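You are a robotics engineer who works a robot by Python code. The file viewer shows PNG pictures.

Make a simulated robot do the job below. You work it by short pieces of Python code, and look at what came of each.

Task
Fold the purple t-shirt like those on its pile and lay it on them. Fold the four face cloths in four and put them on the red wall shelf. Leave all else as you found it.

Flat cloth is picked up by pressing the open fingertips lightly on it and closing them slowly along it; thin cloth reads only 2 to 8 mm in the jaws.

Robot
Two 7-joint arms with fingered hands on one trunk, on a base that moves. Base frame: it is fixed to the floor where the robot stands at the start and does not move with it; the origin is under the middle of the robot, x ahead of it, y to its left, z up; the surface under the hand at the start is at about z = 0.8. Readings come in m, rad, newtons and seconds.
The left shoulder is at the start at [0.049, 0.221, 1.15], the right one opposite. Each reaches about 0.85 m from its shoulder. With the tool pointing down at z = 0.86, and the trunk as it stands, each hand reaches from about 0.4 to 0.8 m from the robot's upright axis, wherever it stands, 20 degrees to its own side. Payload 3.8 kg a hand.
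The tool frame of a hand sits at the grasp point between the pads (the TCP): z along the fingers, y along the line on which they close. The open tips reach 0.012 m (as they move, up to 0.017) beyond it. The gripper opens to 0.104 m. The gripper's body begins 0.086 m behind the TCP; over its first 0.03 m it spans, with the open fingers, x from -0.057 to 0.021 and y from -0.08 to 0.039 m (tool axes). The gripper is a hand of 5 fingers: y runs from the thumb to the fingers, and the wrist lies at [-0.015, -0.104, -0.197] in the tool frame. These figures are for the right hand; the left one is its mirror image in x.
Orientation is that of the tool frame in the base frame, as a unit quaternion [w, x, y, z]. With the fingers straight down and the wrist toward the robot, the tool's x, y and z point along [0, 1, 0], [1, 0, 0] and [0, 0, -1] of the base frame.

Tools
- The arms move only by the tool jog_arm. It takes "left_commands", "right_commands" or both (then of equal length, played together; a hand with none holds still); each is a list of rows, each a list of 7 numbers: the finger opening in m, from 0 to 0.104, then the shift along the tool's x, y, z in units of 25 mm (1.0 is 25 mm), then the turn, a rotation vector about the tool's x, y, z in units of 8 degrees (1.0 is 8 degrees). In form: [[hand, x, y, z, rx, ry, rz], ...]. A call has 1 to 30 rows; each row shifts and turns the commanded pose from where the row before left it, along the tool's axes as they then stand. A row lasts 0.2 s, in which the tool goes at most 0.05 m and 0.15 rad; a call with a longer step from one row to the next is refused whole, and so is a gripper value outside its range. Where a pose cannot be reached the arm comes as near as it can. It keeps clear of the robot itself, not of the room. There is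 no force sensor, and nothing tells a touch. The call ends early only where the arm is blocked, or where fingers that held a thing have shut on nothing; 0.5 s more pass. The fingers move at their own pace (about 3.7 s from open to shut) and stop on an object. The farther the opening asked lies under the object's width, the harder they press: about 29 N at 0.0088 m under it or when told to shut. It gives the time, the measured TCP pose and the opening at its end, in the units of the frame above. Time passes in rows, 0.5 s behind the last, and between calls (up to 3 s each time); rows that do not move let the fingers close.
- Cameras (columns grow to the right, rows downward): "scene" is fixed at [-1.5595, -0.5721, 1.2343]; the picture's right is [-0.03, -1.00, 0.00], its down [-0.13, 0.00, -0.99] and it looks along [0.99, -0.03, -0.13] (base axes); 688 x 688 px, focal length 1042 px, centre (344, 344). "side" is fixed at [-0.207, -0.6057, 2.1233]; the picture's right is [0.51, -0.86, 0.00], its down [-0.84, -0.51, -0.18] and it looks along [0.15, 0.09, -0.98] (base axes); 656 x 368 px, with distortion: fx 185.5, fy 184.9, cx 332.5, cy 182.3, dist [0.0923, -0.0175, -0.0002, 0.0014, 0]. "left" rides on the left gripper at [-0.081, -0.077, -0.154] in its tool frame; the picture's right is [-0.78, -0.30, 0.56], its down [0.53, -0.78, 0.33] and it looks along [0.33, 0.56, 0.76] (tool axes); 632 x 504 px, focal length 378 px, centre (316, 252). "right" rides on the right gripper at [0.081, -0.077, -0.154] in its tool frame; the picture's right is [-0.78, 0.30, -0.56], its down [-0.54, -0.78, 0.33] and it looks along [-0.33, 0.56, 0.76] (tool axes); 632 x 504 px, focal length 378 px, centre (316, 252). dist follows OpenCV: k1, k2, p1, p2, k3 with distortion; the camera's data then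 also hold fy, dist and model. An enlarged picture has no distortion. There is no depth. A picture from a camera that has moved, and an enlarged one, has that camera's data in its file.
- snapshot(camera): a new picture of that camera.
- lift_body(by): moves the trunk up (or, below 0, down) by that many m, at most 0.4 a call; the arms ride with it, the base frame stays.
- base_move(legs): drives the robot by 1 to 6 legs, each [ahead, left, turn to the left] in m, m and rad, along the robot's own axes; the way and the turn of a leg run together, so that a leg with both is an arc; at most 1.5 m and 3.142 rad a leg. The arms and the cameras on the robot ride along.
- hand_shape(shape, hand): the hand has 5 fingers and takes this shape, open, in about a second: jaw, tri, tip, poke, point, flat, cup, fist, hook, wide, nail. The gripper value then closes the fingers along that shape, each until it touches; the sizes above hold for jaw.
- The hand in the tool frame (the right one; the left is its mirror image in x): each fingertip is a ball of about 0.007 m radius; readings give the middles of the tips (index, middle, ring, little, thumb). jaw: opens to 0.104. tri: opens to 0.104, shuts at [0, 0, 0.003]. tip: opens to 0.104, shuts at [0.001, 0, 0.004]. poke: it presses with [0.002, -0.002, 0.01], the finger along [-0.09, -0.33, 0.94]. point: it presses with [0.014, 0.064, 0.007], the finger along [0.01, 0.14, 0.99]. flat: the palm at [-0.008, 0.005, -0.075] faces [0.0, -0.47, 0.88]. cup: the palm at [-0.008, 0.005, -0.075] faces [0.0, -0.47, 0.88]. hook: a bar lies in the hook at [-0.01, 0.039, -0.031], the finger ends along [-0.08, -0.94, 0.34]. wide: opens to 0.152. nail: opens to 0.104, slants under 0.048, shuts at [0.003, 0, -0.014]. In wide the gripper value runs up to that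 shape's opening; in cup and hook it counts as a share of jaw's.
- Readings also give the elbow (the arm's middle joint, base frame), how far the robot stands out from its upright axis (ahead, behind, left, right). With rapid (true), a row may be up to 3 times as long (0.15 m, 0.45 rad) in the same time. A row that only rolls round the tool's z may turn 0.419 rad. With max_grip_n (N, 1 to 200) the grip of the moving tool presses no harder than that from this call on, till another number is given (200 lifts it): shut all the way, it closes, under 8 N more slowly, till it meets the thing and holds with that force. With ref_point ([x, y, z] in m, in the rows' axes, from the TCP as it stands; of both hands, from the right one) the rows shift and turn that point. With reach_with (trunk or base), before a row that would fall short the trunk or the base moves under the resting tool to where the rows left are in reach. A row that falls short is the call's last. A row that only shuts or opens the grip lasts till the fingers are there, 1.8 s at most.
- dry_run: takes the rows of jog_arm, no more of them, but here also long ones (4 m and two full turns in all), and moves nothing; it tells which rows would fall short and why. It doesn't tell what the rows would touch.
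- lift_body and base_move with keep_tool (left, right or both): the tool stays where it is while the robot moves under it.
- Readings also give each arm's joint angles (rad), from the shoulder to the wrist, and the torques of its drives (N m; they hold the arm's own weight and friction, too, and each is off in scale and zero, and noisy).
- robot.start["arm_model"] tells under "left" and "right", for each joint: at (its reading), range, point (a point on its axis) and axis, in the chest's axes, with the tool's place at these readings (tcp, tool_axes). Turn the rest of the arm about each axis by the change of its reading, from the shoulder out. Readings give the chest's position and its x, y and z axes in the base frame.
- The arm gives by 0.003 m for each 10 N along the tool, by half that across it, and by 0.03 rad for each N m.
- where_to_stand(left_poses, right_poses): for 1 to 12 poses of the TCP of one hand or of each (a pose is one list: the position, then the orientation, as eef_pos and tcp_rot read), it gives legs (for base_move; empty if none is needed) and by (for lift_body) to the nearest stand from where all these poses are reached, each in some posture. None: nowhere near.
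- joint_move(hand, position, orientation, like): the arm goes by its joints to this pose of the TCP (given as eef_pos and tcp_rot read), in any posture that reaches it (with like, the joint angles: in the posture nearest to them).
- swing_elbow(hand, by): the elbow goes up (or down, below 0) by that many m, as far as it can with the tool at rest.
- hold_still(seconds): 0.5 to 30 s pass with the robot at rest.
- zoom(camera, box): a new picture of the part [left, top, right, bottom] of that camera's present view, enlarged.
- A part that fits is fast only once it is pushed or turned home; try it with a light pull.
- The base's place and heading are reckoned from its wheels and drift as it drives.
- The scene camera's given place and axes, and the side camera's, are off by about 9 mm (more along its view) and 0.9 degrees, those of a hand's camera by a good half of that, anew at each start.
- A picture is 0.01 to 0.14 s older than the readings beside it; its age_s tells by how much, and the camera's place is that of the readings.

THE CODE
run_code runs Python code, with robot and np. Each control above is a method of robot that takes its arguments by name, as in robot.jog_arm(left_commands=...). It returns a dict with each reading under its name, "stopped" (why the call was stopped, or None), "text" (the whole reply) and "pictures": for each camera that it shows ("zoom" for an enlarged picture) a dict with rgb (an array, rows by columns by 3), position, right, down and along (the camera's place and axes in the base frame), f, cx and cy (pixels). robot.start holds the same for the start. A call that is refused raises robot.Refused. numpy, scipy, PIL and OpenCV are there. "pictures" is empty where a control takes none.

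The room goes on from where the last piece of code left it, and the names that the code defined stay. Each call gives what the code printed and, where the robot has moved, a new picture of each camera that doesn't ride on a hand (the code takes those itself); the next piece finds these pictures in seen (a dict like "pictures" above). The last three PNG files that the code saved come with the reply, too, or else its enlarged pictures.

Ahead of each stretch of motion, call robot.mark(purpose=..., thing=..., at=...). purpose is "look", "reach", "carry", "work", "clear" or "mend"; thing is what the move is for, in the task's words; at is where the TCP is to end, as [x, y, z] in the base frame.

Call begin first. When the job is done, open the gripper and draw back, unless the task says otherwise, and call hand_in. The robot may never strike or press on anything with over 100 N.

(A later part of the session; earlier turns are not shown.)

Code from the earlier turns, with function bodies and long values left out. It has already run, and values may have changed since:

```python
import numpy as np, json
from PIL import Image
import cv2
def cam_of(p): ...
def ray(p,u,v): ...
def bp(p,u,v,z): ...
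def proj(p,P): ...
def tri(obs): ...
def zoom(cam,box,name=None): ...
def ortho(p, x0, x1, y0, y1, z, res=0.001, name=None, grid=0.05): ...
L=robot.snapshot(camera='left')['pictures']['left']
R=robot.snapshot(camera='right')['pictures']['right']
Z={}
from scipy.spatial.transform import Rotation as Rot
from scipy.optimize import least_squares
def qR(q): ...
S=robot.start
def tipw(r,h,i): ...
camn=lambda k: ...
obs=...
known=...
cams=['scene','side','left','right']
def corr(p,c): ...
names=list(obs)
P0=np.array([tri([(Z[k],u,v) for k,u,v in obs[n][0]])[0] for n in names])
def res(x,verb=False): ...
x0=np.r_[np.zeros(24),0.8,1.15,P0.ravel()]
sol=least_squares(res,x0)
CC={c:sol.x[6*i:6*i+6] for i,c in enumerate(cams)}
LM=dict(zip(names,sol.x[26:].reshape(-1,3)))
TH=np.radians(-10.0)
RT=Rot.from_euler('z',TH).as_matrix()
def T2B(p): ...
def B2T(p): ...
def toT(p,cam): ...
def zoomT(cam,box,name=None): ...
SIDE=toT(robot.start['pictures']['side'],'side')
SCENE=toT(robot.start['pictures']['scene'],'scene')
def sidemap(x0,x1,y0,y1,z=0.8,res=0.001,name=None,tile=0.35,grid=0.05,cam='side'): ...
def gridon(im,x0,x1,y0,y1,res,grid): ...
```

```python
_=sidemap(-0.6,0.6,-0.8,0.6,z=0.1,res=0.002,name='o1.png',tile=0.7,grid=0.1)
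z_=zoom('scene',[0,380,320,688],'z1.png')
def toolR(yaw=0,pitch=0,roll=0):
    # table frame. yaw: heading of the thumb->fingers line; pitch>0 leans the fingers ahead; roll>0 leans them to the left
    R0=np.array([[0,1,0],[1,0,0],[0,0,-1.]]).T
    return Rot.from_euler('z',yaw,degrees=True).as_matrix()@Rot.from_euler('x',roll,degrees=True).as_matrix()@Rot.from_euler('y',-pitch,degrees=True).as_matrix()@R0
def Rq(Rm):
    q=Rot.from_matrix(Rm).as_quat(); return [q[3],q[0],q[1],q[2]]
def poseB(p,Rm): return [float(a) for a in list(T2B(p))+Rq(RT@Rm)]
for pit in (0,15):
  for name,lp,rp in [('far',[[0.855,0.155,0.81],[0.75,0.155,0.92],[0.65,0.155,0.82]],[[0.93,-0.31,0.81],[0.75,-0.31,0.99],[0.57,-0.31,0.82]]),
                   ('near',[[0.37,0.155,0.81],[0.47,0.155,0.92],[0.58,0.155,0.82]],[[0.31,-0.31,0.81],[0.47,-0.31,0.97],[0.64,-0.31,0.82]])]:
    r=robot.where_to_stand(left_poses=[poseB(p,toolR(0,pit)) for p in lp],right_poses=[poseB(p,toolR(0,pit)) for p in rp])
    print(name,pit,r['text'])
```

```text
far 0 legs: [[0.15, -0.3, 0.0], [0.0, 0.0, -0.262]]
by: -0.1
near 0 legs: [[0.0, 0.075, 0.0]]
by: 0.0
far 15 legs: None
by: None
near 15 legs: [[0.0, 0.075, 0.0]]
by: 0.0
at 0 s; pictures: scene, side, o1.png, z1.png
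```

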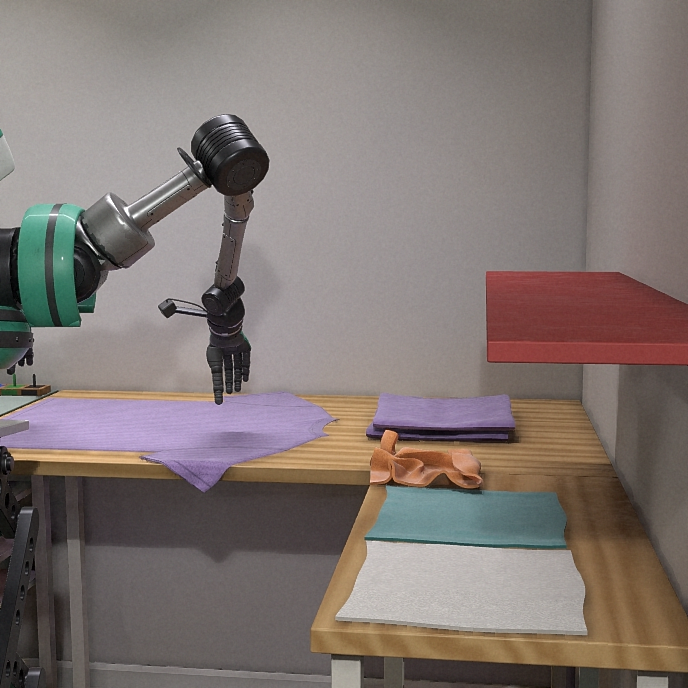

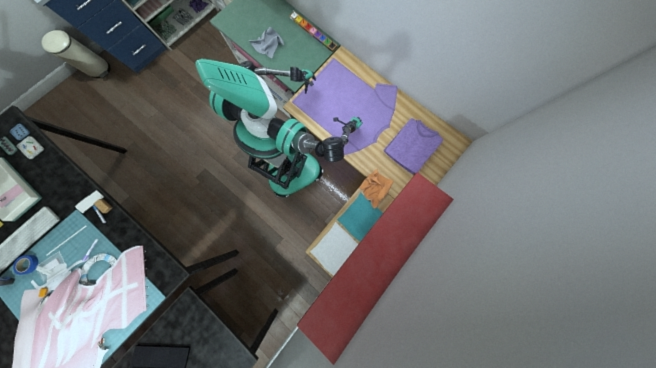

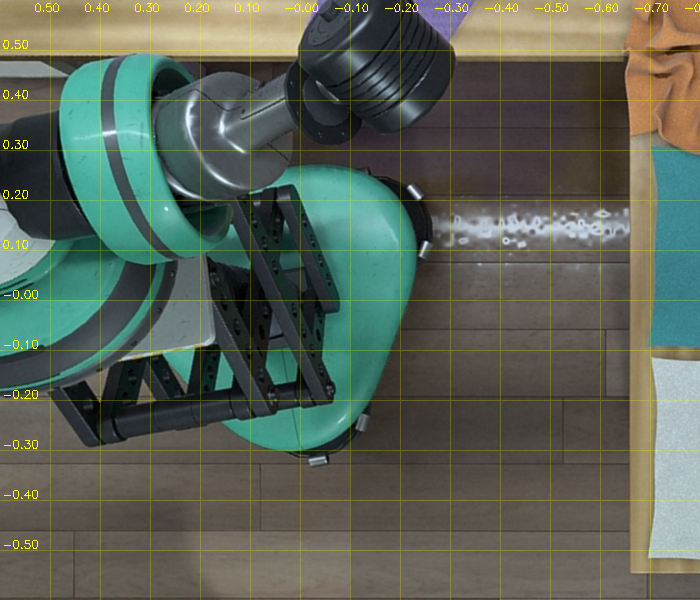

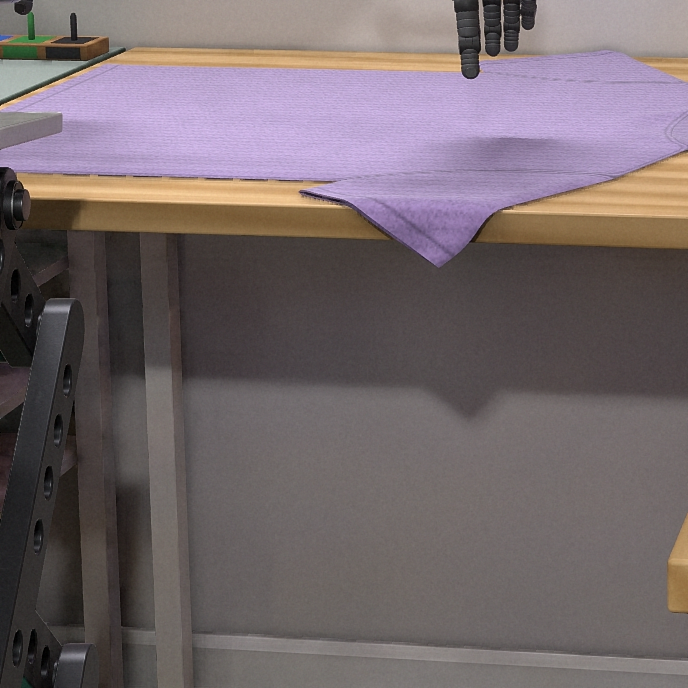

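```python
z_=zoom('side',[225,95,335,205],'z1.png')
z_=zoom('scene',[0,200,200,688],'z2.png')
import itertools
def wts(lp,rp,pit=0,yl=0,yr=0):
    kw={}
    if lp: kw['left_poses']=[poseB(p,toolR(yl,pit)) for p in lp]
    if rp: kw['right_poses']=[poseB(p,toolR(yr,pit)) for p in rp]
    return robot.where_to_stand(**kw)
for u in (0.75,0.8,0.85,0.9,0.93,0.96):
  for pit in (0,20):
    r=wts(None,[[u,-0.31,0.81]],pit); print(u,pit,r['text'].replace('\n',' '))
```

```text
0.75 0 legs: [] by: -0.2
0.75 20 legs: [] by: -0.1
0.8 0 legs: [[0.075, -0.15, 0.0]] by: -0.1
0.8 20 legs: [] by: -0.2
0.85 0 legs: [[0.15, -0.225, 0.0]] by: -0.1
0.85 20 legs: [[0.075, -0.15, 0.0]] by: -0.1
0.9 0 legs: [[0.15, -0.225, 0.0]] by: -0.1
0.9 20 legs: [[0.15, -0.225, 0.0]] by: -0.1
0.93 0 legs: [[0.15, -0.225, 0.0], [0.0, 0.0, 0.262]] by: -0.1
0.93 20 legs: [[0.15, -0.225, 0.0]] by: -0.1
0.96 0 legs: [[0.15, -0.225, 0.0], [0.0, 0.0, 0.262]] by: -0.1
0.96 20 legs: [[0.15, -0.225, 0.0]] by: -0.1
at 0 s; pictures: scene, side, z1.png, z2.png
```

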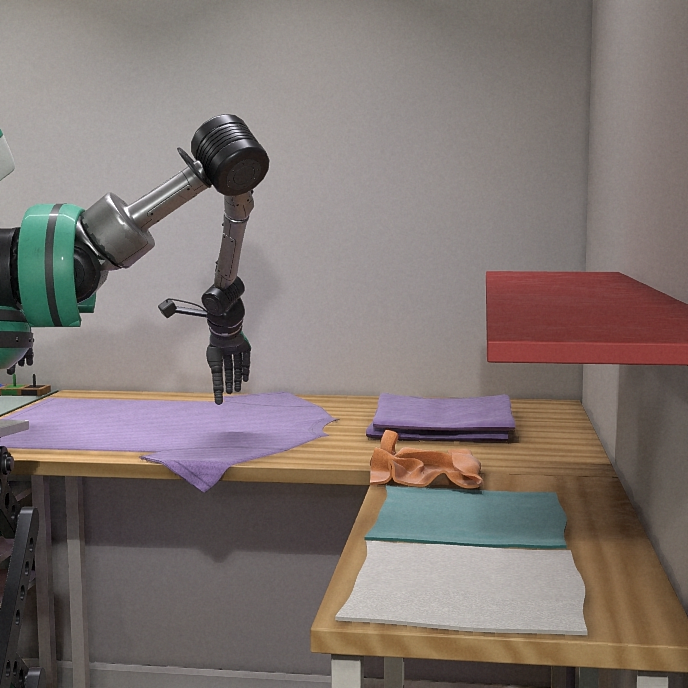

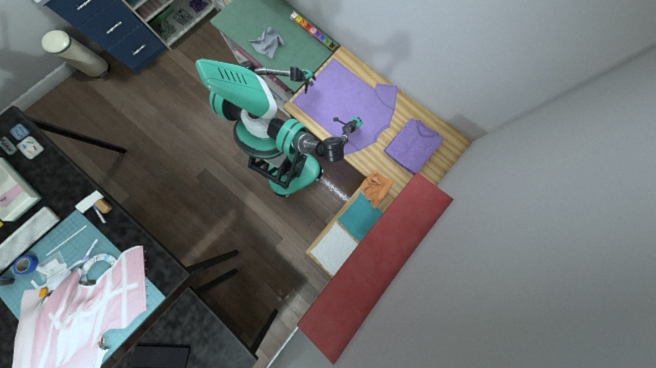

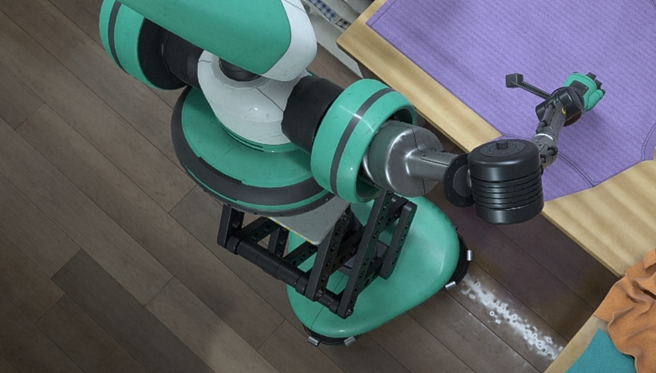

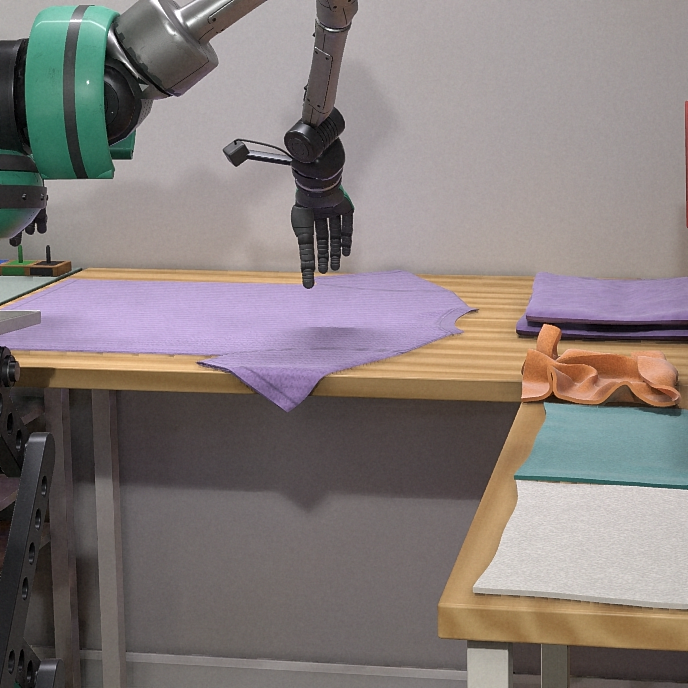

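```python
from scipy.interpolate import CubicSpline, PchipInterpolator
from scipy.spatial.transform import Slerp
H=('left','right')
cur=robot.start
OFF={'yaw':0.0,'t':np.zeros(3)}   # true(table) = Rz(yaw)*told(table)+t  (odometry drift)
def Ro(): return Rot.from_euler('z',OFF['yaw']).as_matrix()
def told2T(p): return Ro()@B2T(p)+OFF['t']
def T2told(p): return T2B(Ro().T@(np.asarray(p,float)-OFF['t']))
def pose(h,r=None):
    r=r or cur; return told2T(r[h+'_eef_pos']), Ro()@RT.T@qR(r[h+'_tcp_rot'])
def ypr(Rm):
    R0=np.array([[0,1,0],[1,0,0],[0,0,-1.]]).T
    a=Rot.from_matrix(Rm@R0.T).as_euler('ZXY',degrees=True); return np.array([a[0],-a[2],a[1]])
def tips(h,r=None):
    r=r or cur; p,Rm=pose(h,r); return p+np.array(r[h+'_fingertips'])@Rm.T
def basepose(r=None):
    r=r or cur; b=r['robot x, y, heading']; p=told2T([b[0],b[1],0]); return np.array([p[0],p[1],np.degrees(b[2]-TH+OFF['yaw'])])
CMD={}
def sync(hs=H):
    for h in hs:
        p,Rm=pose(h); CMD[h]=[p,Rm,CMD[h][2] if h in CMD else 0.104]
sync()
def status():
    print('t',cur['time'],'stopped',cur['stopped'],'base',basepose().round(3),'chest',told2T(cur['chest position']).round(3),'pitch %.1f'%np.degrees(np.arcsin(cur['chest axes'][2][0]*1.0)) if 0 else '', 'travel',cur['trunk travel left (down, up)'])
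    for h in H:
        p,Rm=pose(h); print(h,p.round(4),ypr(Rm).round(1),'w',cur[h+'_width'],'err',((p-CMD[h][0])*1000).round(1),'elbow',told2T(cur[h+'_elbow']).round(2),'q',np.round(cur[h+'_joint angles'],2),'tq',cur[h+'_joint torques'])
def torows(h,traj,start=None):
    p,Rm,_=start or CMD[h]; rows=[]
    for p2,R2,w in traj:
        d=Rm.T@(p2-p)/0.025; rv=np.degrees(Rot.from_matrix(Rm.T@R2).as_rotvec())/8
        rows.append([float(np.clip(w,0,0.152))]+[float(a) for a in d]+[float(a) for a in rv]); p,Rm=p2,R2
    return rows
def path(h,wps,n=None,step=0.04,astep=0.12,start=None,ease=True):
    # wps: list of (p, (yaw,pitch,roll) or R or None, w or None); smooth curve through them
    p0,R0,w0=start or CMD[h]; P=[np.array(p0)];Rs=[R0];W=[w0]
    for p,o,w in wps:
        P.append(np.array(p,float)); Rs.append(Rs[-1] if o is None else (o if np.shape(o)==(3,3) else toolR(*o))); W.append(W[-1] if w is None else w)
    P=np.array(P); ro=Rot.from_matrix(np.array(Rs))
    seg=np.maximum(np.linalg.norm(np.diff(P,axis=0),axis=1)/step,(ro[:-1].inv()*ro[1:]).magnitude()/astep)+1e-6
    s=np.r_[0,np.cumsum(seg)]
    f=PchipInterpolator(s,P); sl=Slerp(s,ro)
    N=n or int(np.ceil(s[-1]*(1.25 if ease else 1)))+1
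    while True:
        t=np.arange(1,N+1)/N
        if ease: t=0.5*t+0.5*(1-np.cos(np.pi*t))/2
        ss=np.minimum(t*s[-1],s[-1]); pp=f(ss); rr=sl(ss)
        dp=np.linalg.norm(np.diff(np.vstack([P[0],pp]),axis=0),axis=1).max()
        ra=Rot.concatenate([ro[0],rr]); da=(ra[:-1].inv()*ra[1:]).magnitude().max()
        if (dp<0.049 and da<0.147) or n: break
        N+=1
    idx=np.minimum(np.searchsorted(s,ss-1e-9),len(W)-1)
    return [(pp[i],rr[i].as_matrix(),W[idx[i]]) for i in range(N)]
def paths(wl,wr,**kw):
    n=max(len(path('left',wl,**kw)),len(path('right',wr,**kw)))
    return path('left',wl,n=n,**kw),path('right',wr,n=n,**kw)
def pad(l,r):
    if l and r:
        n=max(len(l),len(r)); l=l+[l[-1]]*(n-len(l)); r=r+[r[-1]]*(n-len(r))
    return l,r
def dry(l=None,r=None):
    l,r=pad(l,r); n=len(l or r); idx=list(range(n)) if n<=30 else [int(round(a)) for a in np.linspace(0,n-1,30)]
    kw={}
    if l: kw['left_commands']=torows('left',[l[i] for i in idx])
    if r: kw['right_commands']=torows('right',[r[i] for i in idx])
    t=robot.dry_run(**kw)['text']; print('dry',n,t); return t
def go(l=None,r=None,**opt):
    global cur
    l,r=pad(l,r); n=len(l or r); k=int(np.ceil(n/30))
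    for ii in np.array_split(np.arange(n),k):
        kw=dict(opt)
        if l: kw['left_commands']=torows('left',[l[i] for i in ii])
        if r: kw['right_commands']=torows('right',[r[i] for i in ii])
        cur=robot.jog_arm(**kw)
        if l: CMD['left']=list(l[ii[-1]])
        if r: CMD['right']=list(r[ii[-1]])
        if cur['stopped']:
            print('STOPPED',cur['stopped'],cur['text'][:600]); status(); sync(); return False
    return True
def mark(purpose,thing,at): robot.mark(purpose=purpose,thing=thing,at=[float(a) for a in T2told(at)])
def hand(h,name=None,box=None):
    p=robot.snapshot(camera=h)['pictures'][h] if box is None else robot.zoom(camera=h,box=box)['pictures']['zoom']
    q=corr(p,CC[h]); q['position']=told2T(q['position'])
    for k in('right','down','along'): q[k]=Ro()@B2T(q[k])
    if name: Image.fromarray(q['rgb']).save(name)
    return q
def hands(name='h.png'):
    a,b=hand('left'),hand('right'); Image.fromarray(np.hstack([a['rgb'],b['rgb']])).save(name); return a,b
status()
sA=toT(Z['sA'],'scene')
for u in (0.23,0.24,0.25,0.26,0.27):
    d=ray(sA,222,519); o=sA['position']; print((o+d*(u-o[0])/d[0]).round(3))
print('edge top',bp(sA,500,441,0.797).round(3),'cuff low corner',bp(sA,14,406,0.802).round(3),'crossing',bp(sA,305,432,0.8).round(3),bp(sA,85,418,0.8).round(3))
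d=ray(sA,500,490); print('slab bottom',(sA['position']+d*(0.29-sA['position'][0])/d[0]).round(3))
print(robot.snapshot(camera='side').keys())
```

```text
t 0.0 stopped None base [ 1.0000e-03 -3.0000e-03  1.0057e+01] chest [0.01  0.002 1.156]  travel [-0.228, 0.228]
left [0.4944 0.0754 0.9379] [ 9.7 -0.2 -0.3] w 0.1038 err [0. 0. 0.] elbow [0.25 0.36 1.04] q [ 1.28  0.4  -1.18  1.91  0.61 -1.7   1.23] tq [13.73, -0.95, 7.52, 2.29, -0.73, 0.31, -0.05]
right [ 0.4588 -0.3411  0.8892] [10.2 -0.2  0.4] w 0.1038 err [0. 0. 0.] elbow [ 0.14 -0.45  1.32] q [ 0.24  2.24 -0.71  2.24  1.08 -0.19  1.  ] tq [5.62, 10.47, 5.68, -2.95, -0.11, 0.45, -0.05]
[ 0.23  -0.368  0.764]
[ 0.24  -0.365  0.761]
[ 0.25  -0.363  0.758]
[ 0.26  -0.36   0.755]
[ 0.27  -0.357  0.753]
edge top [ 0.282 -0.508  0.797] cuff low corner [ 0.31  -0.229  0.802] crossing [ 0.278 -0.402  0.8  ] [ 0.295 -0.274  0.8  ]
slab bottom [ 0.29  -0.506  0.768]
dict_keys(['stopped', 'text', 'taken', 'pictures'])
at 0 s; pictures: none, as the robot has not moved
```

```python
a=zoomT('scene',[30,400,145,515]);b=zoomT('scene',[135,400,250,515])
Image.fromarray(np.hstack([a['rgb'],b['rgb']])).save('z1.png')
a=zoomT('scene',[360,405,490,520]);b=zoomT('scene',[490,520,610,640])
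Image.fromarray(np.hstack([a['rgb'],b['rgb']])).save('z2.png')
a=zoomT('side',[352,162,402,212],'z3.png')
```

```text
at 0 s; pictures: z1.png, z2.png, z3.png
```

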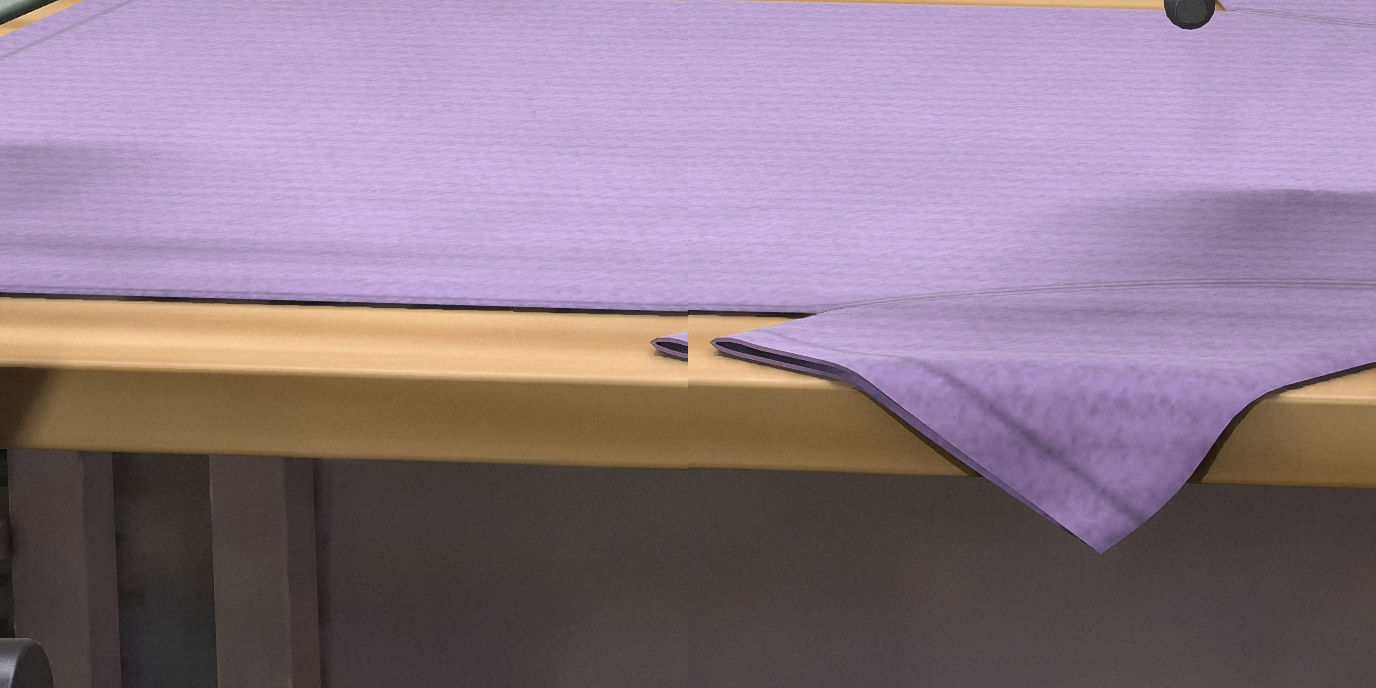

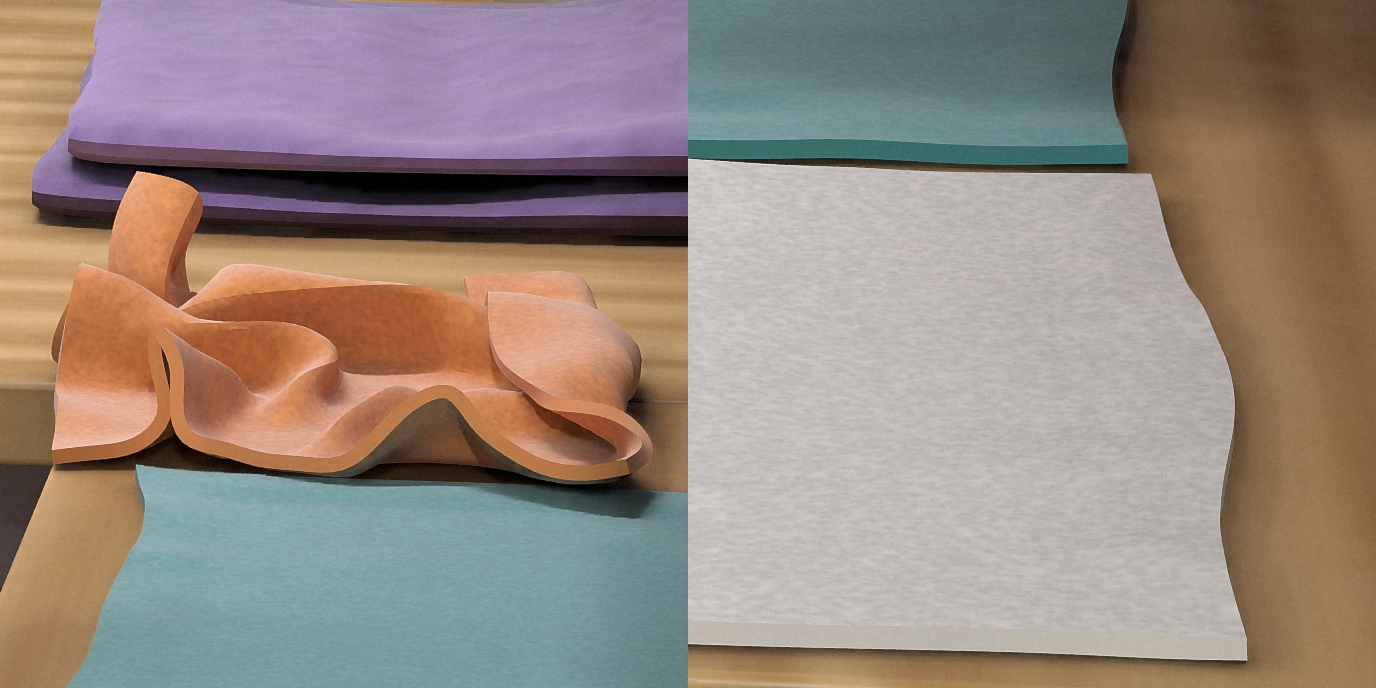

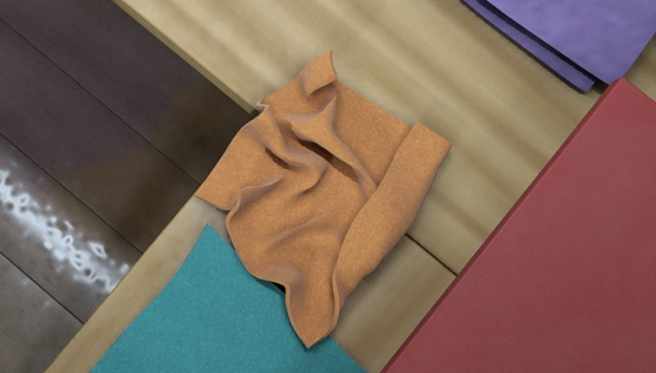

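```python
wl=[((0.43,0.135,0.88),(0,0,0),0.046),((0.397,0.152,0.835),(0,0,0),0.046)]
wr=[((0.32,-0.355,0.89),(5,28,0),0.104),((0.215,-0.362,0.84),(3,60,0),0.104),((0.205,-0.364,0.80),(3,75,0),0.104)]
l,r=paths(wl,wr); dry(l,r)
l2=path('left',[((0.42,0.152,0.815),None,None),((0.47,0.152,0.88),None,None),((0.53,0.152,0.83),(0,-20,0),None)],start=l[-1],n=12)
r2=path('right',[((0.27,-0.36,0.79),None,None),((0.26,-0.36,0.81),None,None),((0.33,-0.36,0.95),(0,55,0),None),((0.47,-0.36,1.02),(0,25,0),None),((0.62,-0.36,0.95),(0,0,0),None),((0.69,-0.36,0.83),(0,-15,0),None)],start=r[-1],n=12)
dry(l+l2,r+r2)
```

```text
dry 15 right hand would fall short: row 4, 5, 6, 7, 8, 9, 10, 12 (row 4: joint 4 at its end (1 is at the shoulder); short by 0.012 m and 0.035 rad; another posture of the arm reaches the last pose; with reach_with the robot looks for a place from which the rows are in reach)
left fingertips at the last pose, as now bent (base frame): [[0.473, 0.065, 0.832], [0.477, 0.082, 0.831], [0.481, 0.098, 0.835], [0.481, 0.113, 0.854], [0.359, 0.091, 0.833]]
right fingertips at the last pose, as now bent (base frame): [[0.157, -0.39, 0.856], [0.156, -0.407, 0.856], [0.15, -0.424, 0.857], [0.129, -0.436, 0.86], [0.125, -0.393, 0.743]]
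dry 27 right hand would fall short: row 4, 5, 6, 7, 8, 9, 10, 11, 12, 13, 14, 18, 19, 20, 21, 22, 23, 24 (row 4: joint 4 at its end (1 is at the shoulder); short by 0.012 m and 0.035 rad; another posture of the arm reaches the last pose; with reach_with the robot looks for a place from which the rows are in reach)
left fingertips at the last pose, as now bent (base frame): [[0.6, 0.043, 0.808], [0.603, 0.06, 0.807], [0.609, 0.076, 0.81], [0.615, 0.09, 0.829], [0.493, 0.068, 0.849]]
right fingertips at the last pose, as now bent (base frame): [[0.672, -0.478, 0.813], [0.67, -0.495, 0.811], [0.668, -0.512, 0.815], [0.668, -0.527, 0.834], [0.56, -0.465, 0.844]]
at 0 s; pictures: scene, side
```

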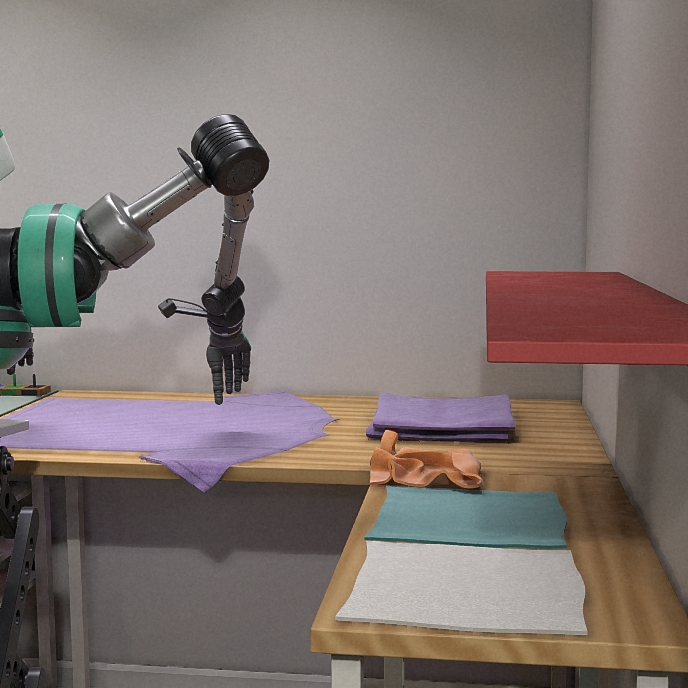

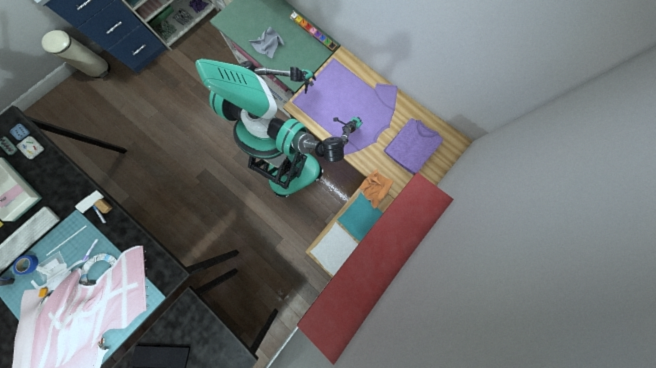

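```python
AM=robot.start['arm_model']
def fk(h,q):
    m=AM[h]; Rm=np.eye(3); t=np.zeros(3); ax=[];pt=[]
    for i in range(7):
        a=np.array(m['axis'][i]); a=a/np.linalg.norm(a); p=np.array(m['point'][i])
        ax.append(Rm@a); pt.append(Rm@p+t)
        Ri=Rot.from_rotvec(a*(q[i]-m['at'][i])).as_matrix()
        t=Rm@(p-Ri@p)+t; Rm=Rm@Ri
    return Rm@np.array(m['tcp'])+t, Rm@np.array(m['tool_axes']).T, np.array(ax), np.array(pt)
def chestT(stand,z=1.1555,pitch=7.9):
    Rz=Rot.from_euler('z',stand[2],degrees=True).as_matrix()
    return np.array([stand[0],stand[1],z])+Rz@np.array([0.01,0,0]), Rz@Rot.from_euler('y',pitch,degrees=True).as_matrix()
def ik(h,p,Rm,ch,q0,it=60):
    lo,hi=np.array(AM[h]['range']).T; lo=lo+0.03; hi=hi-0.03
    pc=ch[1].T@(p-ch[0]); Rc=ch[1].T@Rm; q=np.array(q0,float)
    for _ in range(it):
        t,Rr,ax,pt=fk(h,q); e=np.r_[pc-t,0.2*Rot.from_matrix(Rc@Rr.T).as_rotvec()]
        J=np.vstack([np.cross(ax,t-pt).T,0.2*ax.T])
        x=(q-(lo+hi)/2)/((hi-lo)/2); g=-0.04*x**7
        Ji=J.T@np.linalg.inv(J@J.T+2e-4*np.eye(6))
        dq=Ji@e+(np.eye(7)-Ji@J)@g
        q=np.clip(q+np.clip(dq,-0.2,0.2),lo,hi)
        if np.linalg.norm(e)<2e-4 and np.abs(dq).max()<3e-3: break
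    t,Rr,ax,pt=fk(h,q); e=np.r_[pc-t,0.2*Rot.from_matrix(Rc@Rr.T).as_rotvec()]
    return q,np.linalg.norm(e),ch[0]+pt@ch[1].T
def sim(h,traj,stand,z=1.1555,q0=None,verb=False,pitch=7.9):
    ch=chestT(stand,z,pitch); q=np.array(q0 if q0 is not None else cur[h+'_joint angles']); es=[];ds=[];Q=[];PT=[]
    for p,Rm,w in traj:
        q,e,pt=ik(h,p,Rm,ch,q); es.append(e); ds.append(np.linalg.norm(pt[5]-pt[1])); Q.append(q);PT.append(pt)
        if verb: print(p.round(2),q.round(2),'e%.3f d%.2f'%(e,ds[-1]),pt[3].round(2))
    return dict(e=max(es),dmin=min(ds),dmax=max(ds),Q=np.array(Q),PT=np.array(PT))
for q4 in (0.035,0.3,0.6,1,2,2.3,2.513):
    q=np.array(AM['right']['at']);q[3]=q4; pt=fk('right',q)[3]; print(q4,np.linalg.norm(pt[5]-pt[1]).round(3),end='; ')
print()
for st in [(0,0,10),(-0.08,0,0),(-0.08,-0.03,0),(-0.05,0,0),(0,0,0),(0,0,-10),(-0.04,0,-5)]:
    a=sim('left',l+l2,st);b=sim('right',r+r2,st); print(st,[round(x[k],3) for x in(a,b) for k in('e','dmin','dmax')])
```

```text
0.035 0.621; 0.3 0.622; 0.6 0.61; 1 0.573; 2 0.386; 2.3 0.309; 2.513 0.25; 
(0, 0, 10) [np.float64(0.0), np.float64(0.312), np.float64(0.503), np.float64(0.078), np.float64(0.259), np.float64(0.586)]
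(-0.08, 0, 0) [np.float64(0.0), np.float64(0.348), np.float64(0.542), np.float64(0.33), np.float64(0.261), np.float64(0.623)]
(-0.08, -0.03, 0) [np.float64(0.0), np.float64(0.345), np.float64(0.54), np.float64(0.221), np.float64(0.259), np.float64(0.622)]
(-0.05, 0, 0) [np.float64(0.0), np.float64(0.321), np.float64(0.512), np.float64(0.226), np.float64(0.259), np.float64(0.617)]
(0, 0, 0) [np.float64(0.0), np.float64(0.276), np.float64(0.464), np.float64(0.144), np.float64(0.259), np.float64(0.604)]
(0, 0, -10) [np.float64(0.032), np.float64(0.259), np.float64(0.426), np.float64(0.205), np.float64(0.259), np.float64(0.623)]
(-0.04, 0, -5) [np.float64(0.0), np.float64(0.293), np.float64(0.484), np.float64(0.105), np.float64(0.259), np.float64(0.622)]
at 0 s; pictures: none, as the robot has not moved
```

```python
np.set_printoptions(suppress=True,linewidth=200)
b=sim('right',r+r2,(-0.05,0,0),verb=True)
rng=np.random.default_rng(0)
def sols(h,p,Rm,stand,z=1.1555,n=30):
    ch=chestT(stand,z); lo,hi=np.array(AM[h]['range']).T; out=[]
    for _ in range(n):
        q,e,pt=ik(h,np.array(p),Rm,ch,rng.uniform(lo*0.8,hi*0.8),it=80)
        if e<1e-3 and all(np.abs(q-o[0]).max()>0.4 for o in out): out.append((q,pt[3]))
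    return out
for p,o in [((0.26,-0.36,0.80),(0,75,0)),((0.47,-0.36,1.02),(0,25,0)),((0.69,-0.36,0.83),(0,-15,0))]:
    print(p,o)
    for q,e in sols('right',p,toolR(*o),(-0.05,0,0)): print('  ',q.round(2),e.round(2))
```

```text
[ 0.44 -0.34  0.89] [-0.25  1.91  0.02  2.04  1.21 -0.47  0.71] e0.000 d0.38 [ 0.06 -0.5   1.23]
[ 0.42 -0.35  0.89] [ 0.07  1.84 -0.3   2.15  1.01 -0.46  0.83] e0.000 d0.35 [ 0.03 -0.5   1.22]
[ 0.4  -0.35  0.89] [ 0.36  1.89 -0.66  2.25  0.68 -0.38  1.12] e0.000 d0.32 [ 0.01 -0.5   1.23]
[ 0.37 -0.35  0.89] [ 0.69  1.94 -1.06  2.36  0.27 -0.36  1.42] e0.000 d0.29 [-0.03 -0.5   1.23]
[ 0.35 -0.35  0.89] [ 1.    2.   -1.46  2.44 -0.15 -0.36  1.7 ] e0.000 d0.27 [-0.07 -0.5   1.21]
[ 0.32 -0.35  0.89] [ 1.28  2.11 -1.82  2.48 -0.59 -0.35  1.94] e0.008 d0.26 [-0.12 -0.49  1.2 ]
[ 0.3  -0.36  0.89] [ 1.5   2.26 -2.14  2.48 -1.12 -0.32  2.25] e0.017 d0.26 [-0.17 -0.46  1.17]
[ 0.27 -0.36  0.88] [ 1.24  2.2  -2.15  2.48 -1.57 -0.66  2.65] e0.000 d0.26 [-0.14 -0.47  1.2 ]
[ 0.25 -0.36  0.87] [ 0.88  2.02 -2.05  2.4  -1.64 -1.09  2.69] e0.000 d0.28 [-0.08 -0.5   1.22]
[ 0.23 -0.36  0.86] [ 0.62  1.85 -1.96  2.3  -1.67 -1.4   2.68] e0.000 d0.31 [-0.04 -0.51  1.19]
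[ 0.22 -0.36  0.84] [ 0.55  1.72 -1.97  2.19 -1.71 -1.59  2.67] e0.000 d0.34 [-0.02 -0.51  1.16]
[ 0.21 -0.36  0.83] [ 0.49  1.6  -1.95  2.08 -1.73 -1.73  2.66] e0.000 d0.37 [-0.   -0.51  1.13]
[ 0.21 -0.36  0.82] [ 0.38  1.5  -1.86  1.97 -1.74 -1.83  2.66] e0.000 d0.39 [ 0.   -0.51  1.1 ]
[ 0.21 -0.36  0.81] [ 0.24  1.42 -1.72  1.87 -1.77 -1.89  2.67] e0.000 d0.42 [ 0.   -0.51  1.08]
[ 0.2  -0.36  0.8 ] [ 0.09  1.36 -1.55  1.79 -1.8  -1.92  2.68] e0.000 d0.43 [-0.   -0.5   1.06]
[ 0.26 -0.36  0.79] [ 0.17  1.32 -1.49  1.75 -1.75 -1.79  2.71] e0.000 d0.44 [ 0.   -0.5   1.05]
[ 0.26 -0.36  0.81] [ 0.17  1.37 -1.48  1.81 -1.75 -1.78  2.69] e0.000 d0.43 [ 0.   -0.5   1.06]
[ 0.27 -0.36  0.86] [ 0.19  1.63 -1.46  2.13 -1.64 -1.64  2.65] e0.000 d0.35 [ 0.   -0.51  1.14]
[ 0.31 -0.36  0.93] [ 0.28  1.93 -1.36  2.41 -1.41 -1.4   2.65] e0.000 d0.28 [-0.01 -0.5   1.23]
[ 0.36 -0.36  0.97] [ 0.6   2.14 -1.27  2.48 -1.05 -0.92  2.6 ] e0.032 d0.26 [-0.05 -0.48  1.27]
[ 0.42 -0.36  1.01] [ 0.55  2.14 -0.78  2.43 -0.28 -0.51  2.21] e0.000 d0.27 [-0.04 -0.48  1.29]
[ 0.49 -0.36  1.02] [ 0.05  2.29 -0.22  2.13  0.43 -0.29  1.86] e0.000 d0.35 [ 0.04 -0.44  1.33]
[ 0.56 -0.36  0.99] [-0.39  2.54 -0.11  1.74  0.62  0.02  2.06] e0.041 d0.45 [ 0.14 -0.39  1.34]
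[ 0.62 -0.36  0.95] [-0.72  2.54  0.09  1.3  -0.33  0.34  2.97] e0.062 d0.53 [ 0.2  -0.39  1.29]
[ 0.65 -0.36  0.91] [-1.03  2.54  0.33  0.89 -0.48  0.6   2.97] e0.082 d0.59 [ 0.24 -0.38  1.22]
[ 0.68 -0.36  0.87] [-1.12  2.54  0.57  0.45 -0.52  0.82  2.97] e0.202 d0.62 [ 0.24 -0.37  1.2 ]
[ 0.69 -0.36  0.83] [-1.12  2.54  0.5   0.48 -0.5   0.79  2.96] e0.226 d0.62 [ 0.24 -0.38  1.2 ]
(0.26, -0.36, 0.8) (0, 75, 0)
   [-0.57 -0.18  0.6   1.81 -0.46  1.06  0.73] [-0.17 -0.19  0.91]
   [-0.75  0.2   0.31  1.81  0.11  0.99  0.3 ] [-0.2  -0.29  0.95]
   [-0.4  -0.37  0.82  1.81  2.39 -1.19 -2.21] [-0.13 -0.14  0.9 ]
   [ 0.48  1.33 -1.84  1.81 -1.66 -1.87  2.65] [ 0.02 -0.5   1.06]
   [ 2.74  1.88  2.32  1.81 -1.84 -1.65  2.69] [-0.04 -0.49  1.05]
   [ 2.72  1.88  2.34  1.81  1.29  1.65 -0.45] [-0.04 -0.49  1.05]
   [-0.84  0.74 -0.04  1.81  0.8   1.22 -0.2 ] [-0.16 -0.42  1.  ]
   [-0.18  1.31 -1.08  1.81 -1.78 -1.72  2.67] [-0.02 -0.5   1.05]
   [-0.64  1.15 -0.5   1.81 -1.96 -1.54  2.73] [-0.07 -0.48  1.04]
(0.47, -0.36, 1.02) (0, 25, 0)
   [ 0.15  2.27 -0.33  2.22  0.21 -0.34  2.02] [ 0.02 -0.45  1.33]
   [-0.69  1.41  0.89  2.22 -2.3   0.78 -2.36] [-0.01 -0.51  1.12]
   [ 0.51  0.11  0.48  2.22  0.38 -1.59 -0.31] [ 0.13 -0.27  0.89]
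   [ 0.9   1.74 -0.8   2.22  0.8  -0.63  1.  ] [-0.01 -0.51  1.19]
   [ 0.39  1.95 -0.4   2.22 -2.46  0.48 -1.83] [ 0.   -0.5   1.25]
   [ 1.46  1.7  -1.32  2.22  0.83 -0.69  0.91] [-0.01 -0.51  1.16]
   [ 0.54  0.04  0.5   2.22 -2.8   1.61  2.78] [ 0.14 -0.25  0.89]
   [-0.62  1.4   0.83  2.22  0.84 -0.79  0.77] [-0.   -0.51  1.12]
(0.69, -0.36, 0.83) (0, -15, 0)
at 0 s; pictures: none, as the robot has not moved
```

```python
pre=[np.array([0.205,-0.364,0.80]),toolR(3,75,0),0.104]
r2=path('right',[((0.27,-0.36,0.79),None,None),((0.256,-0.36,0.805),None,None),((0.35,-0.36,0.90),(0,60,0),None),((0.47,-0.36,0.99),(0,35,0),None),((0.59,-0.36,0.925),(0,20,0),None),((0.685,-0.36,0.83),(0,10,0),None)],start=pre,n=20)
lpre=[np.array([0.39,0.148,0.835]),toolR(-45,0,0),0.045]
l2=path('left',[((0.405,0.133,0.812),None,None),((0.47,0.133,0.87),None,None),((0.54,0.133,0.83),(-45,-15,0),None)],start=lpre,n=20)
l1=path('left',[(lpre[0],lpre[1],None)],n=10)
for st in [(0,0,10),(-0.03,0,0),(-0.06,0,0),(-0.05,0.03,0),(-0.05,-0.05,0)]:
    a=sim('left',l1+l2,st)
    for q0 in ([-0.75,0.2,0.31,1.81,0.11,0.99,0.3],[-0.84,0.74,-0.04,1.81,0.8,1.22,-0.2]):
        b=sim('right',[pre]+r2,st,q0=q0); print(st,[float(round(x[k],3)) for x in(a,b) for k in('e','dmin','dmax')],np.abs(np.diff(b['Q'],axis=0)).max().round(2))
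b=sim('right',[pre]+r2,(-0.05,0,0),q0=[-0.75,0.2,0.31,1.81,0.11,0.99,0.3],verb=True)
a=sim('left',l1+l2,(-0.05,0,0)); print(a['Q'][[9,14,-1]].round(2))
```

```text
(0, 0, 10) [0.0, 0.337, 0.518, 0.049, 0.259, 0.511] 0.49
(0, 0, 10) [0.0, 0.337, 0.518, 0.049, 0.259, 0.511] 0.49
(-0.03, 0, 0) [0.0, 0.328, 0.508, 0.085, 0.272, 0.564] 0.51
(-0.03, 0, 0) [0.0, 0.328, 0.508, 0.0, 0.272, 0.569] 0.48
(-0.06, 0, 0) [0.0, 0.357, 0.538, 0.0, 0.29, 0.597] 0.43
(-0.06, 0, 0) [0.0, 0.357, 0.538, 0.0, 0.29, 0.597] 0.76
(-0.05, 0.03, 0) [0.0, 0.348, 0.531, 0.105, 0.301, 0.589] 0.43
(-0.05, 0.03, 0) [0.0, 0.348, 0.531, 0.0, 0.301, 0.596] 0.47
(-0.05, -0.05, 0) [0.0, 0.349, 0.526, 0.0, 0.26, 0.577] 0.35
(-0.05, -0.05, 0) [0.0, 0.349, 0.526, 0.167, 0.26, 0.558] 1.23
[ 0.2  -0.36  0.8 ] [-0.88  0.21  0.34  1.79  0.11  1.14  0.35] e0.000 d0.43 [-0.23 -0.29  0.98]
[ 0.24 -0.36  0.79] [-0.79  0.23  0.32  1.77  0.1   1.08  0.34] e0.000 d0.44 [-0.21 -0.3   0.96]
[ 0.26 -0.36  0.79] [-0.73  0.24  0.3   1.75  0.09  1.03  0.34] e0.000 d0.44 [-0.2  -0.3   0.95]
[ 0.27 -0.36  0.79] [-0.7   0.24  0.3   1.74  0.09  1.02  0.34] e0.000 d0.45 [-0.19 -0.3   0.94]
[ 0.26 -0.36  0.81] [-0.8   0.23  0.33  1.85  0.1   0.98  0.35] e0.000 d0.42 [-0.21 -0.3   0.96]
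[ 0.27 -0.36  0.83] [-0.85  0.24  0.37  1.99  0.11  0.81  0.36] e0.000 d0.39 [-0.22 -0.3   0.97]
[ 0.3  -0.36  0.86] [-0.84  0.26  0.4   2.13  0.12  0.6   0.37] e0.000 d0.35 [-0.22 -0.31  0.97]
[ 0.33 -0.36  0.89] [-0.79  0.31  0.43  2.23  0.14  0.35  0.39] e0.000 d0.33 [-0.2  -0.32  0.96]
[ 0.36 -0.36  0.91] [-0.73  0.4   0.47  2.33  0.17  0.08  0.43] e0.000 d0.30 [-0.19 -0.35  0.96]
[ 0.4  -0.36  0.95] [-0.65  0.57  0.52  2.39  0.25 -0.23  0.51] e0.000 d0.28 [-0.15 -0.39  0.96]
[ 0.43 -0.36  0.97] [-0.52  0.8   0.55  2.38  0.37 -0.5   0.6 ] e0.000 d0.29 [-0.1  -0.44  0.98]
[ 0.46 -0.36  0.99] [-0.35  1.03  0.48  2.29  0.5  -0.68  0.67] e0.000 d0.31 [-0.04 -0.48  1.02]
[ 0.5  -0.36  0.98] [-0.13  1.24  0.25  2.16  0.56 -0.7   0.78] e0.000 d0.35 [ 0.   -0.5   1.06]
[ 0.53 -0.36  0.97] [ 0.38  1.31 -0.29  1.99  0.63 -0.7   0.8 ] e0.000 d0.39 [ 0.05 -0.5   1.08]
[ 0.57 -0.36  0.94] [ 0.61  1.13 -0.44  1.82  0.7  -0.79  0.59] e0.000 d0.43 [ 0.08 -0.48  1.04]
[ 0.6  -0.36  0.92] [ 0.74  1.   -0.52  1.65  0.73 -0.83  0.46] e0.000 d0.47 [ 0.12 -0.46  1.03]
[ 0.62 -0.36  0.9 ] [ 0.83  0.9  -0.57  1.49  0.74 -0.84  0.37] e0.000 d0.50 [ 0.14 -0.44  1.02]
[ 0.64 -0.36  0.88] [ 0.91  0.81 -0.62  1.33  0.76 -0.83  0.29] e0.000 d0.52 [ 0.17 -0.42  1.01]
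[ 0.66 -0.36  0.86] [ 0.97  0.73 -0.65  1.17  0.78 -0.81  0.21] e0.000 d0.55 [ 0.19 -0.4   1.01]
[ 0.67 -0.36  0.84] [ 1.03  0.66 -0.67  1.02  0.8  -0.79  0.14] e0.000 d0.57 [ 0.2  -0.38  1.02]
[ 0.68 -0.36  0.83] [ 1.09  0.59 -0.68  0.87  0.82 -0.76  0.06] e0.000 d0.59 [ 0.22 -0.37  1.02]
[[ 1.01  1.17 -1.18  2.15  1.08 -0.85  0.21]
 [ 1.    1.07 -1.2   2.05  1.04 -0.85  0.2 ]
 [ 1.3   0.59 -1.23  1.31  1.27 -1.2  -0.13]]
at 0 s; pictures: none, as the robot has not moved
```

```python
def legto(u,v,hd):
    b=basepose(); a=np.radians(b[2]); dth=np.radians(((hd-b[2])+180)%360-180)
    d=np.array([u-b[0],v-b[1]]); d=np.array([[np.cos(a),np.sin(a)],[-np.sin(a),np.cos(a)]])@d
    if abs(dth)>1e-4:
        V=np.array([[np.sin(dth),np.cos(dth)-1],[1-np.cos(dth),np.sin(dth)]])/dth; d=np.linalg.solve(V,d)
    return [float(d[0]),float(d[1]),float(dth)]
mark('reach','purple t-shirt',(0.256,-0.36,0.805))
lg=legto(-0.06,0,0); print(lg)
cur=robot.base_move(legs=[lg]); sync(); status()
ch=chestT(basepose())
for tgt,o in [((0.19,-0.364,0.85),(3,68,0)),((0.2,-0.364,0.80),(3,75,0))]:
    q1,e,pt=ik('right',np.array(tgt),toolR(*o),ch,[-0.84,0.5,0.1,1.8,0.5,1.15,0.0]); q0=np.array(cur['right_joint angles']); print(q1.round(2),e)
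    for s in np.linspace(0,1,9):
        t,Rr,_,_=fk('right',q0+(q1-q0)*s); p=ch[0]+ch[1]@t; Rw=ch[1]@Rr
        print(p.round(3),(p+Rw@[0,0.06,0.01]).round(3),(p+Rw@[0,-0.06,0.01]).round(3),ypr(Rw).round(0))
```

```text
[-0.0605485605653159, 0.008722594202252939, -0.17553292519943298]
t 1.7 stopped None base [-0.062  0.006  0.031] chest [-0.051  0.003  1.156]  travel [-0.228, 0.228]
left [ 0.4391 -0.008   0.9374] [-0.3 -0.1 -0.2] w 0.1038 err [0. 0. 0.] elbow [0.25 0.31 1.04] q [ 1.28  0.4  -1.18  1.91  0.61 -1.7   1.23] tq [13.47, -1.04, 7.29, 2.07, -0.66, 0.26, -0.01]
right [ 0.3314 -0.4123  0.889 ] [ 0.2 -0.3  0.4] w 0.1038 err [0. 0. 0.] elbow [-0.01 -0.46  1.32] q [ 0.24  2.24 -0.71  2.24  1.08 -0.2   1.  ] tq [5.42, 10.52, 5.8, -2.97, -0.03, 0.48, -0.07]
[-1.07  0.18  0.47  2.07  0.09  0.93  0.44] 3.425318839979306e-05
[ 0.331 -0.41   0.89 ] [ 0.391 -0.41   0.879] [ 0.271 -0.41   0.88 ] [ 0. -0.  0.]
[ 0.349 -0.303  0.853] [ 0.407 -0.285  0.851] [ 0.292 -0.316  0.837] [16.  7. 12.]
[ 0.353 -0.216  0.849] [ 0.407 -0.19   0.859] [ 0.302 -0.233  0.821] [30. 20. 21.]
[ 0.355 -0.167  0.865] [ 0.405 -0.142  0.89 ] [ 0.311 -0.178  0.825] [39. 37. 25.]
[ 0.356 -0.159  0.884] [ 0.401 -0.143  0.921] [ 0.32  -0.161  0.835] [42. 52. 25.]
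[ 0.349 -0.189  0.892] [ 0.389 -0.182  0.938] [ 0.322 -0.183  0.839] [38. 64. 22.]
[ 0.324 -0.244  0.886] [ 0.358 -0.244  0.936] [ 0.305 -0.233  0.829] [28. 70. 18.]
[ 0.271 -0.307  0.868] [ 0.302 -0.309  0.92 ] [ 0.258 -0.299  0.809] [15. 71. 11.]
[ 0.19  -0.364  0.85 ] [ 0.222 -0.362  0.902] [ 0.177 -0.365  0.791] [ 3. 68. -0.]
[-0.95  0.54  0.15  1.78  0.5   1.22  0.06] 2.3449382682145055e-05
[ 0.331 -0.41   0.89 ] [ 0.391 -0.41   0.879] [ 0.271 -0.41   0.88 ] [ 0. -0.  0.]
[ 0.353 -0.332  0.855] [ 0.411 -0.316  0.853] [ 0.296 -0.344  0.839] [15.  7. 10.]
[ 0.363 -0.267  0.839] [ 0.418 -0.243  0.848] [ 0.311 -0.284  0.812] [27. 19. 17.]
[ 0.366 -0.227  0.836] [ 0.416 -0.201  0.859] [ 0.321 -0.241  0.797] [35. 33. 20.]
[ 0.364 -0.214  0.837] [ 0.409 -0.194  0.872] [ 0.327 -0.222  0.789] [38. 47. 20.]
[ 0.352 -0.23   0.835] [ 0.392 -0.218  0.879] [ 0.324 -0.229  0.781] [36. 59. 17.]
[ 0.325 -0.267  0.826] [ 0.359 -0.262  0.876] [ 0.306 -0.261  0.768] [28. 67. 13.]
[ 0.275 -0.315  0.812] [ 0.303 -0.315  0.866] [ 0.264 -0.31   0.752] [16. 72.  8.]
[ 0.2   -0.364  0.8  ] [ 0.225 -0.363  0.855] [ 0.194 -0.364  0.739] [ 3. 75.  0.]
at 2 s; pictures: scene, side
```

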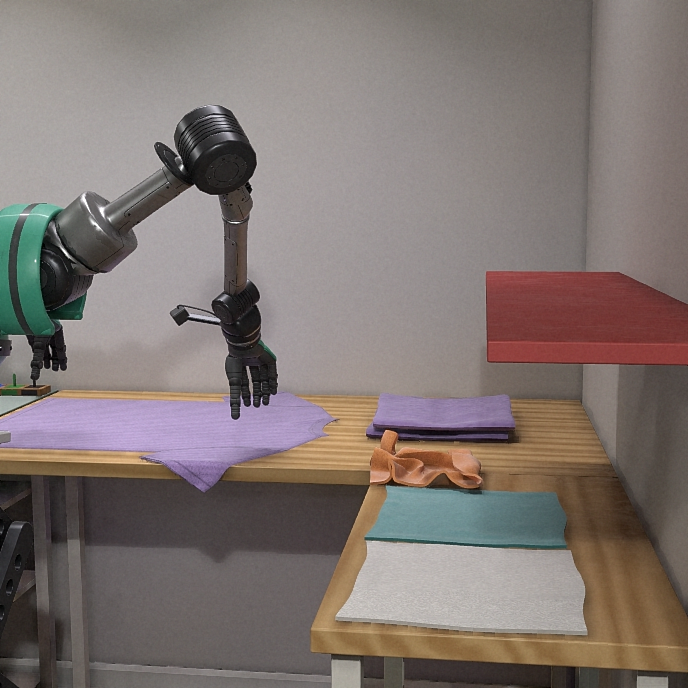

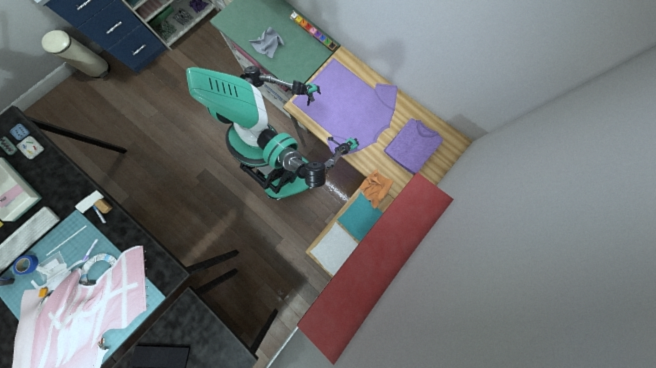

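```python
cur=robot.swing_elbow(hand='right',by=-0.33); sync(); status()
wl=[((0.415,0.09,0.885),(-28,0,0),0.046),((0.392,0.146,0.835),(-45,0,0),0.046)]
wr=[((0.25,-0.385,0.875),(2,32,0),0.104),((0.205,-0.368,0.84),(3,60,0),0.104),((0.205,-0.364,0.80),(3,75,0),0.104)]
l,r=paths(wl,wr); dry(l,r)
dry(l+l2[1::2],r+r2[1::2])
```

```text
t 4.9 stopped None base [-0.062  0.006  0.031] chest [-0.051  0.003  1.155]  travel [-0.228, 0.228]
left [ 0.4386 -0.008   0.9376] [-0.3 -0.1 -0.2] w 0.1038 err [0. 0. 0.] elbow [0.25 0.31 1.04] q [ 1.28  0.4  -1.18  1.91  0.61 -1.7   1.23] tq [14.07, -1.48, 7.55, 2.23, -0.63, 0.22, -0.06]
right [ 0.3314 -0.412   0.8894] [ 0.  -0.   0.3] w 0.1038 err [0. 0. 0.] elbow [-0.1  -0.48  1.06] q [ 2.37  2.08 -2.27  2.24  1.1  -1.06  0.29] tq [2.72, -7.14, 8.06, 2.17, -0.2, 0.69, -0.1]
dry 15 every row is in reach
left fingertips at the last pose, as now bent (base frame): [[0.439, 0.025, 0.833], [0.454, 0.034, 0.832], [0.468, 0.042, 0.836], [0.479, 0.054, 0.855], [0.377, 0.124, 0.833]]
right fingertips at the last pose, as now bent (base frame): [[0.156, -0.391, 0.856], [0.155, -0.408, 0.857], [0.15, -0.424, 0.858], [0.129, -0.437, 0.861], [0.124, -0.393, 0.743]]
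dry 25 right hand would fall short: row 24, 25 (row 24: joint 2, 5 at its end (1 is at the shoulder); short by 0.028 m and 0.035 rad; another posture of the arm reaches the last pose; with reach_with the robot looks for a place from which the rows are in reach)
left fingertips at the last pose, as now bent (base frame): [[0.581, -0.012, 0.813], [0.596, -0.002, 0.812], [0.611, 0.006, 0.815], [0.624, 0.013, 0.835], [0.522, 0.084, 0.844]]
right fingertips at the last pose, as now bent (base frame): [[0.669, -0.477, 0.836], [0.667, -0.493, 0.835], [0.664, -0.51, 0.839], [0.656, -0.524, 0.857], [0.554, -0.463, 0.817]]
at 5 s; pictures: scene, side
```

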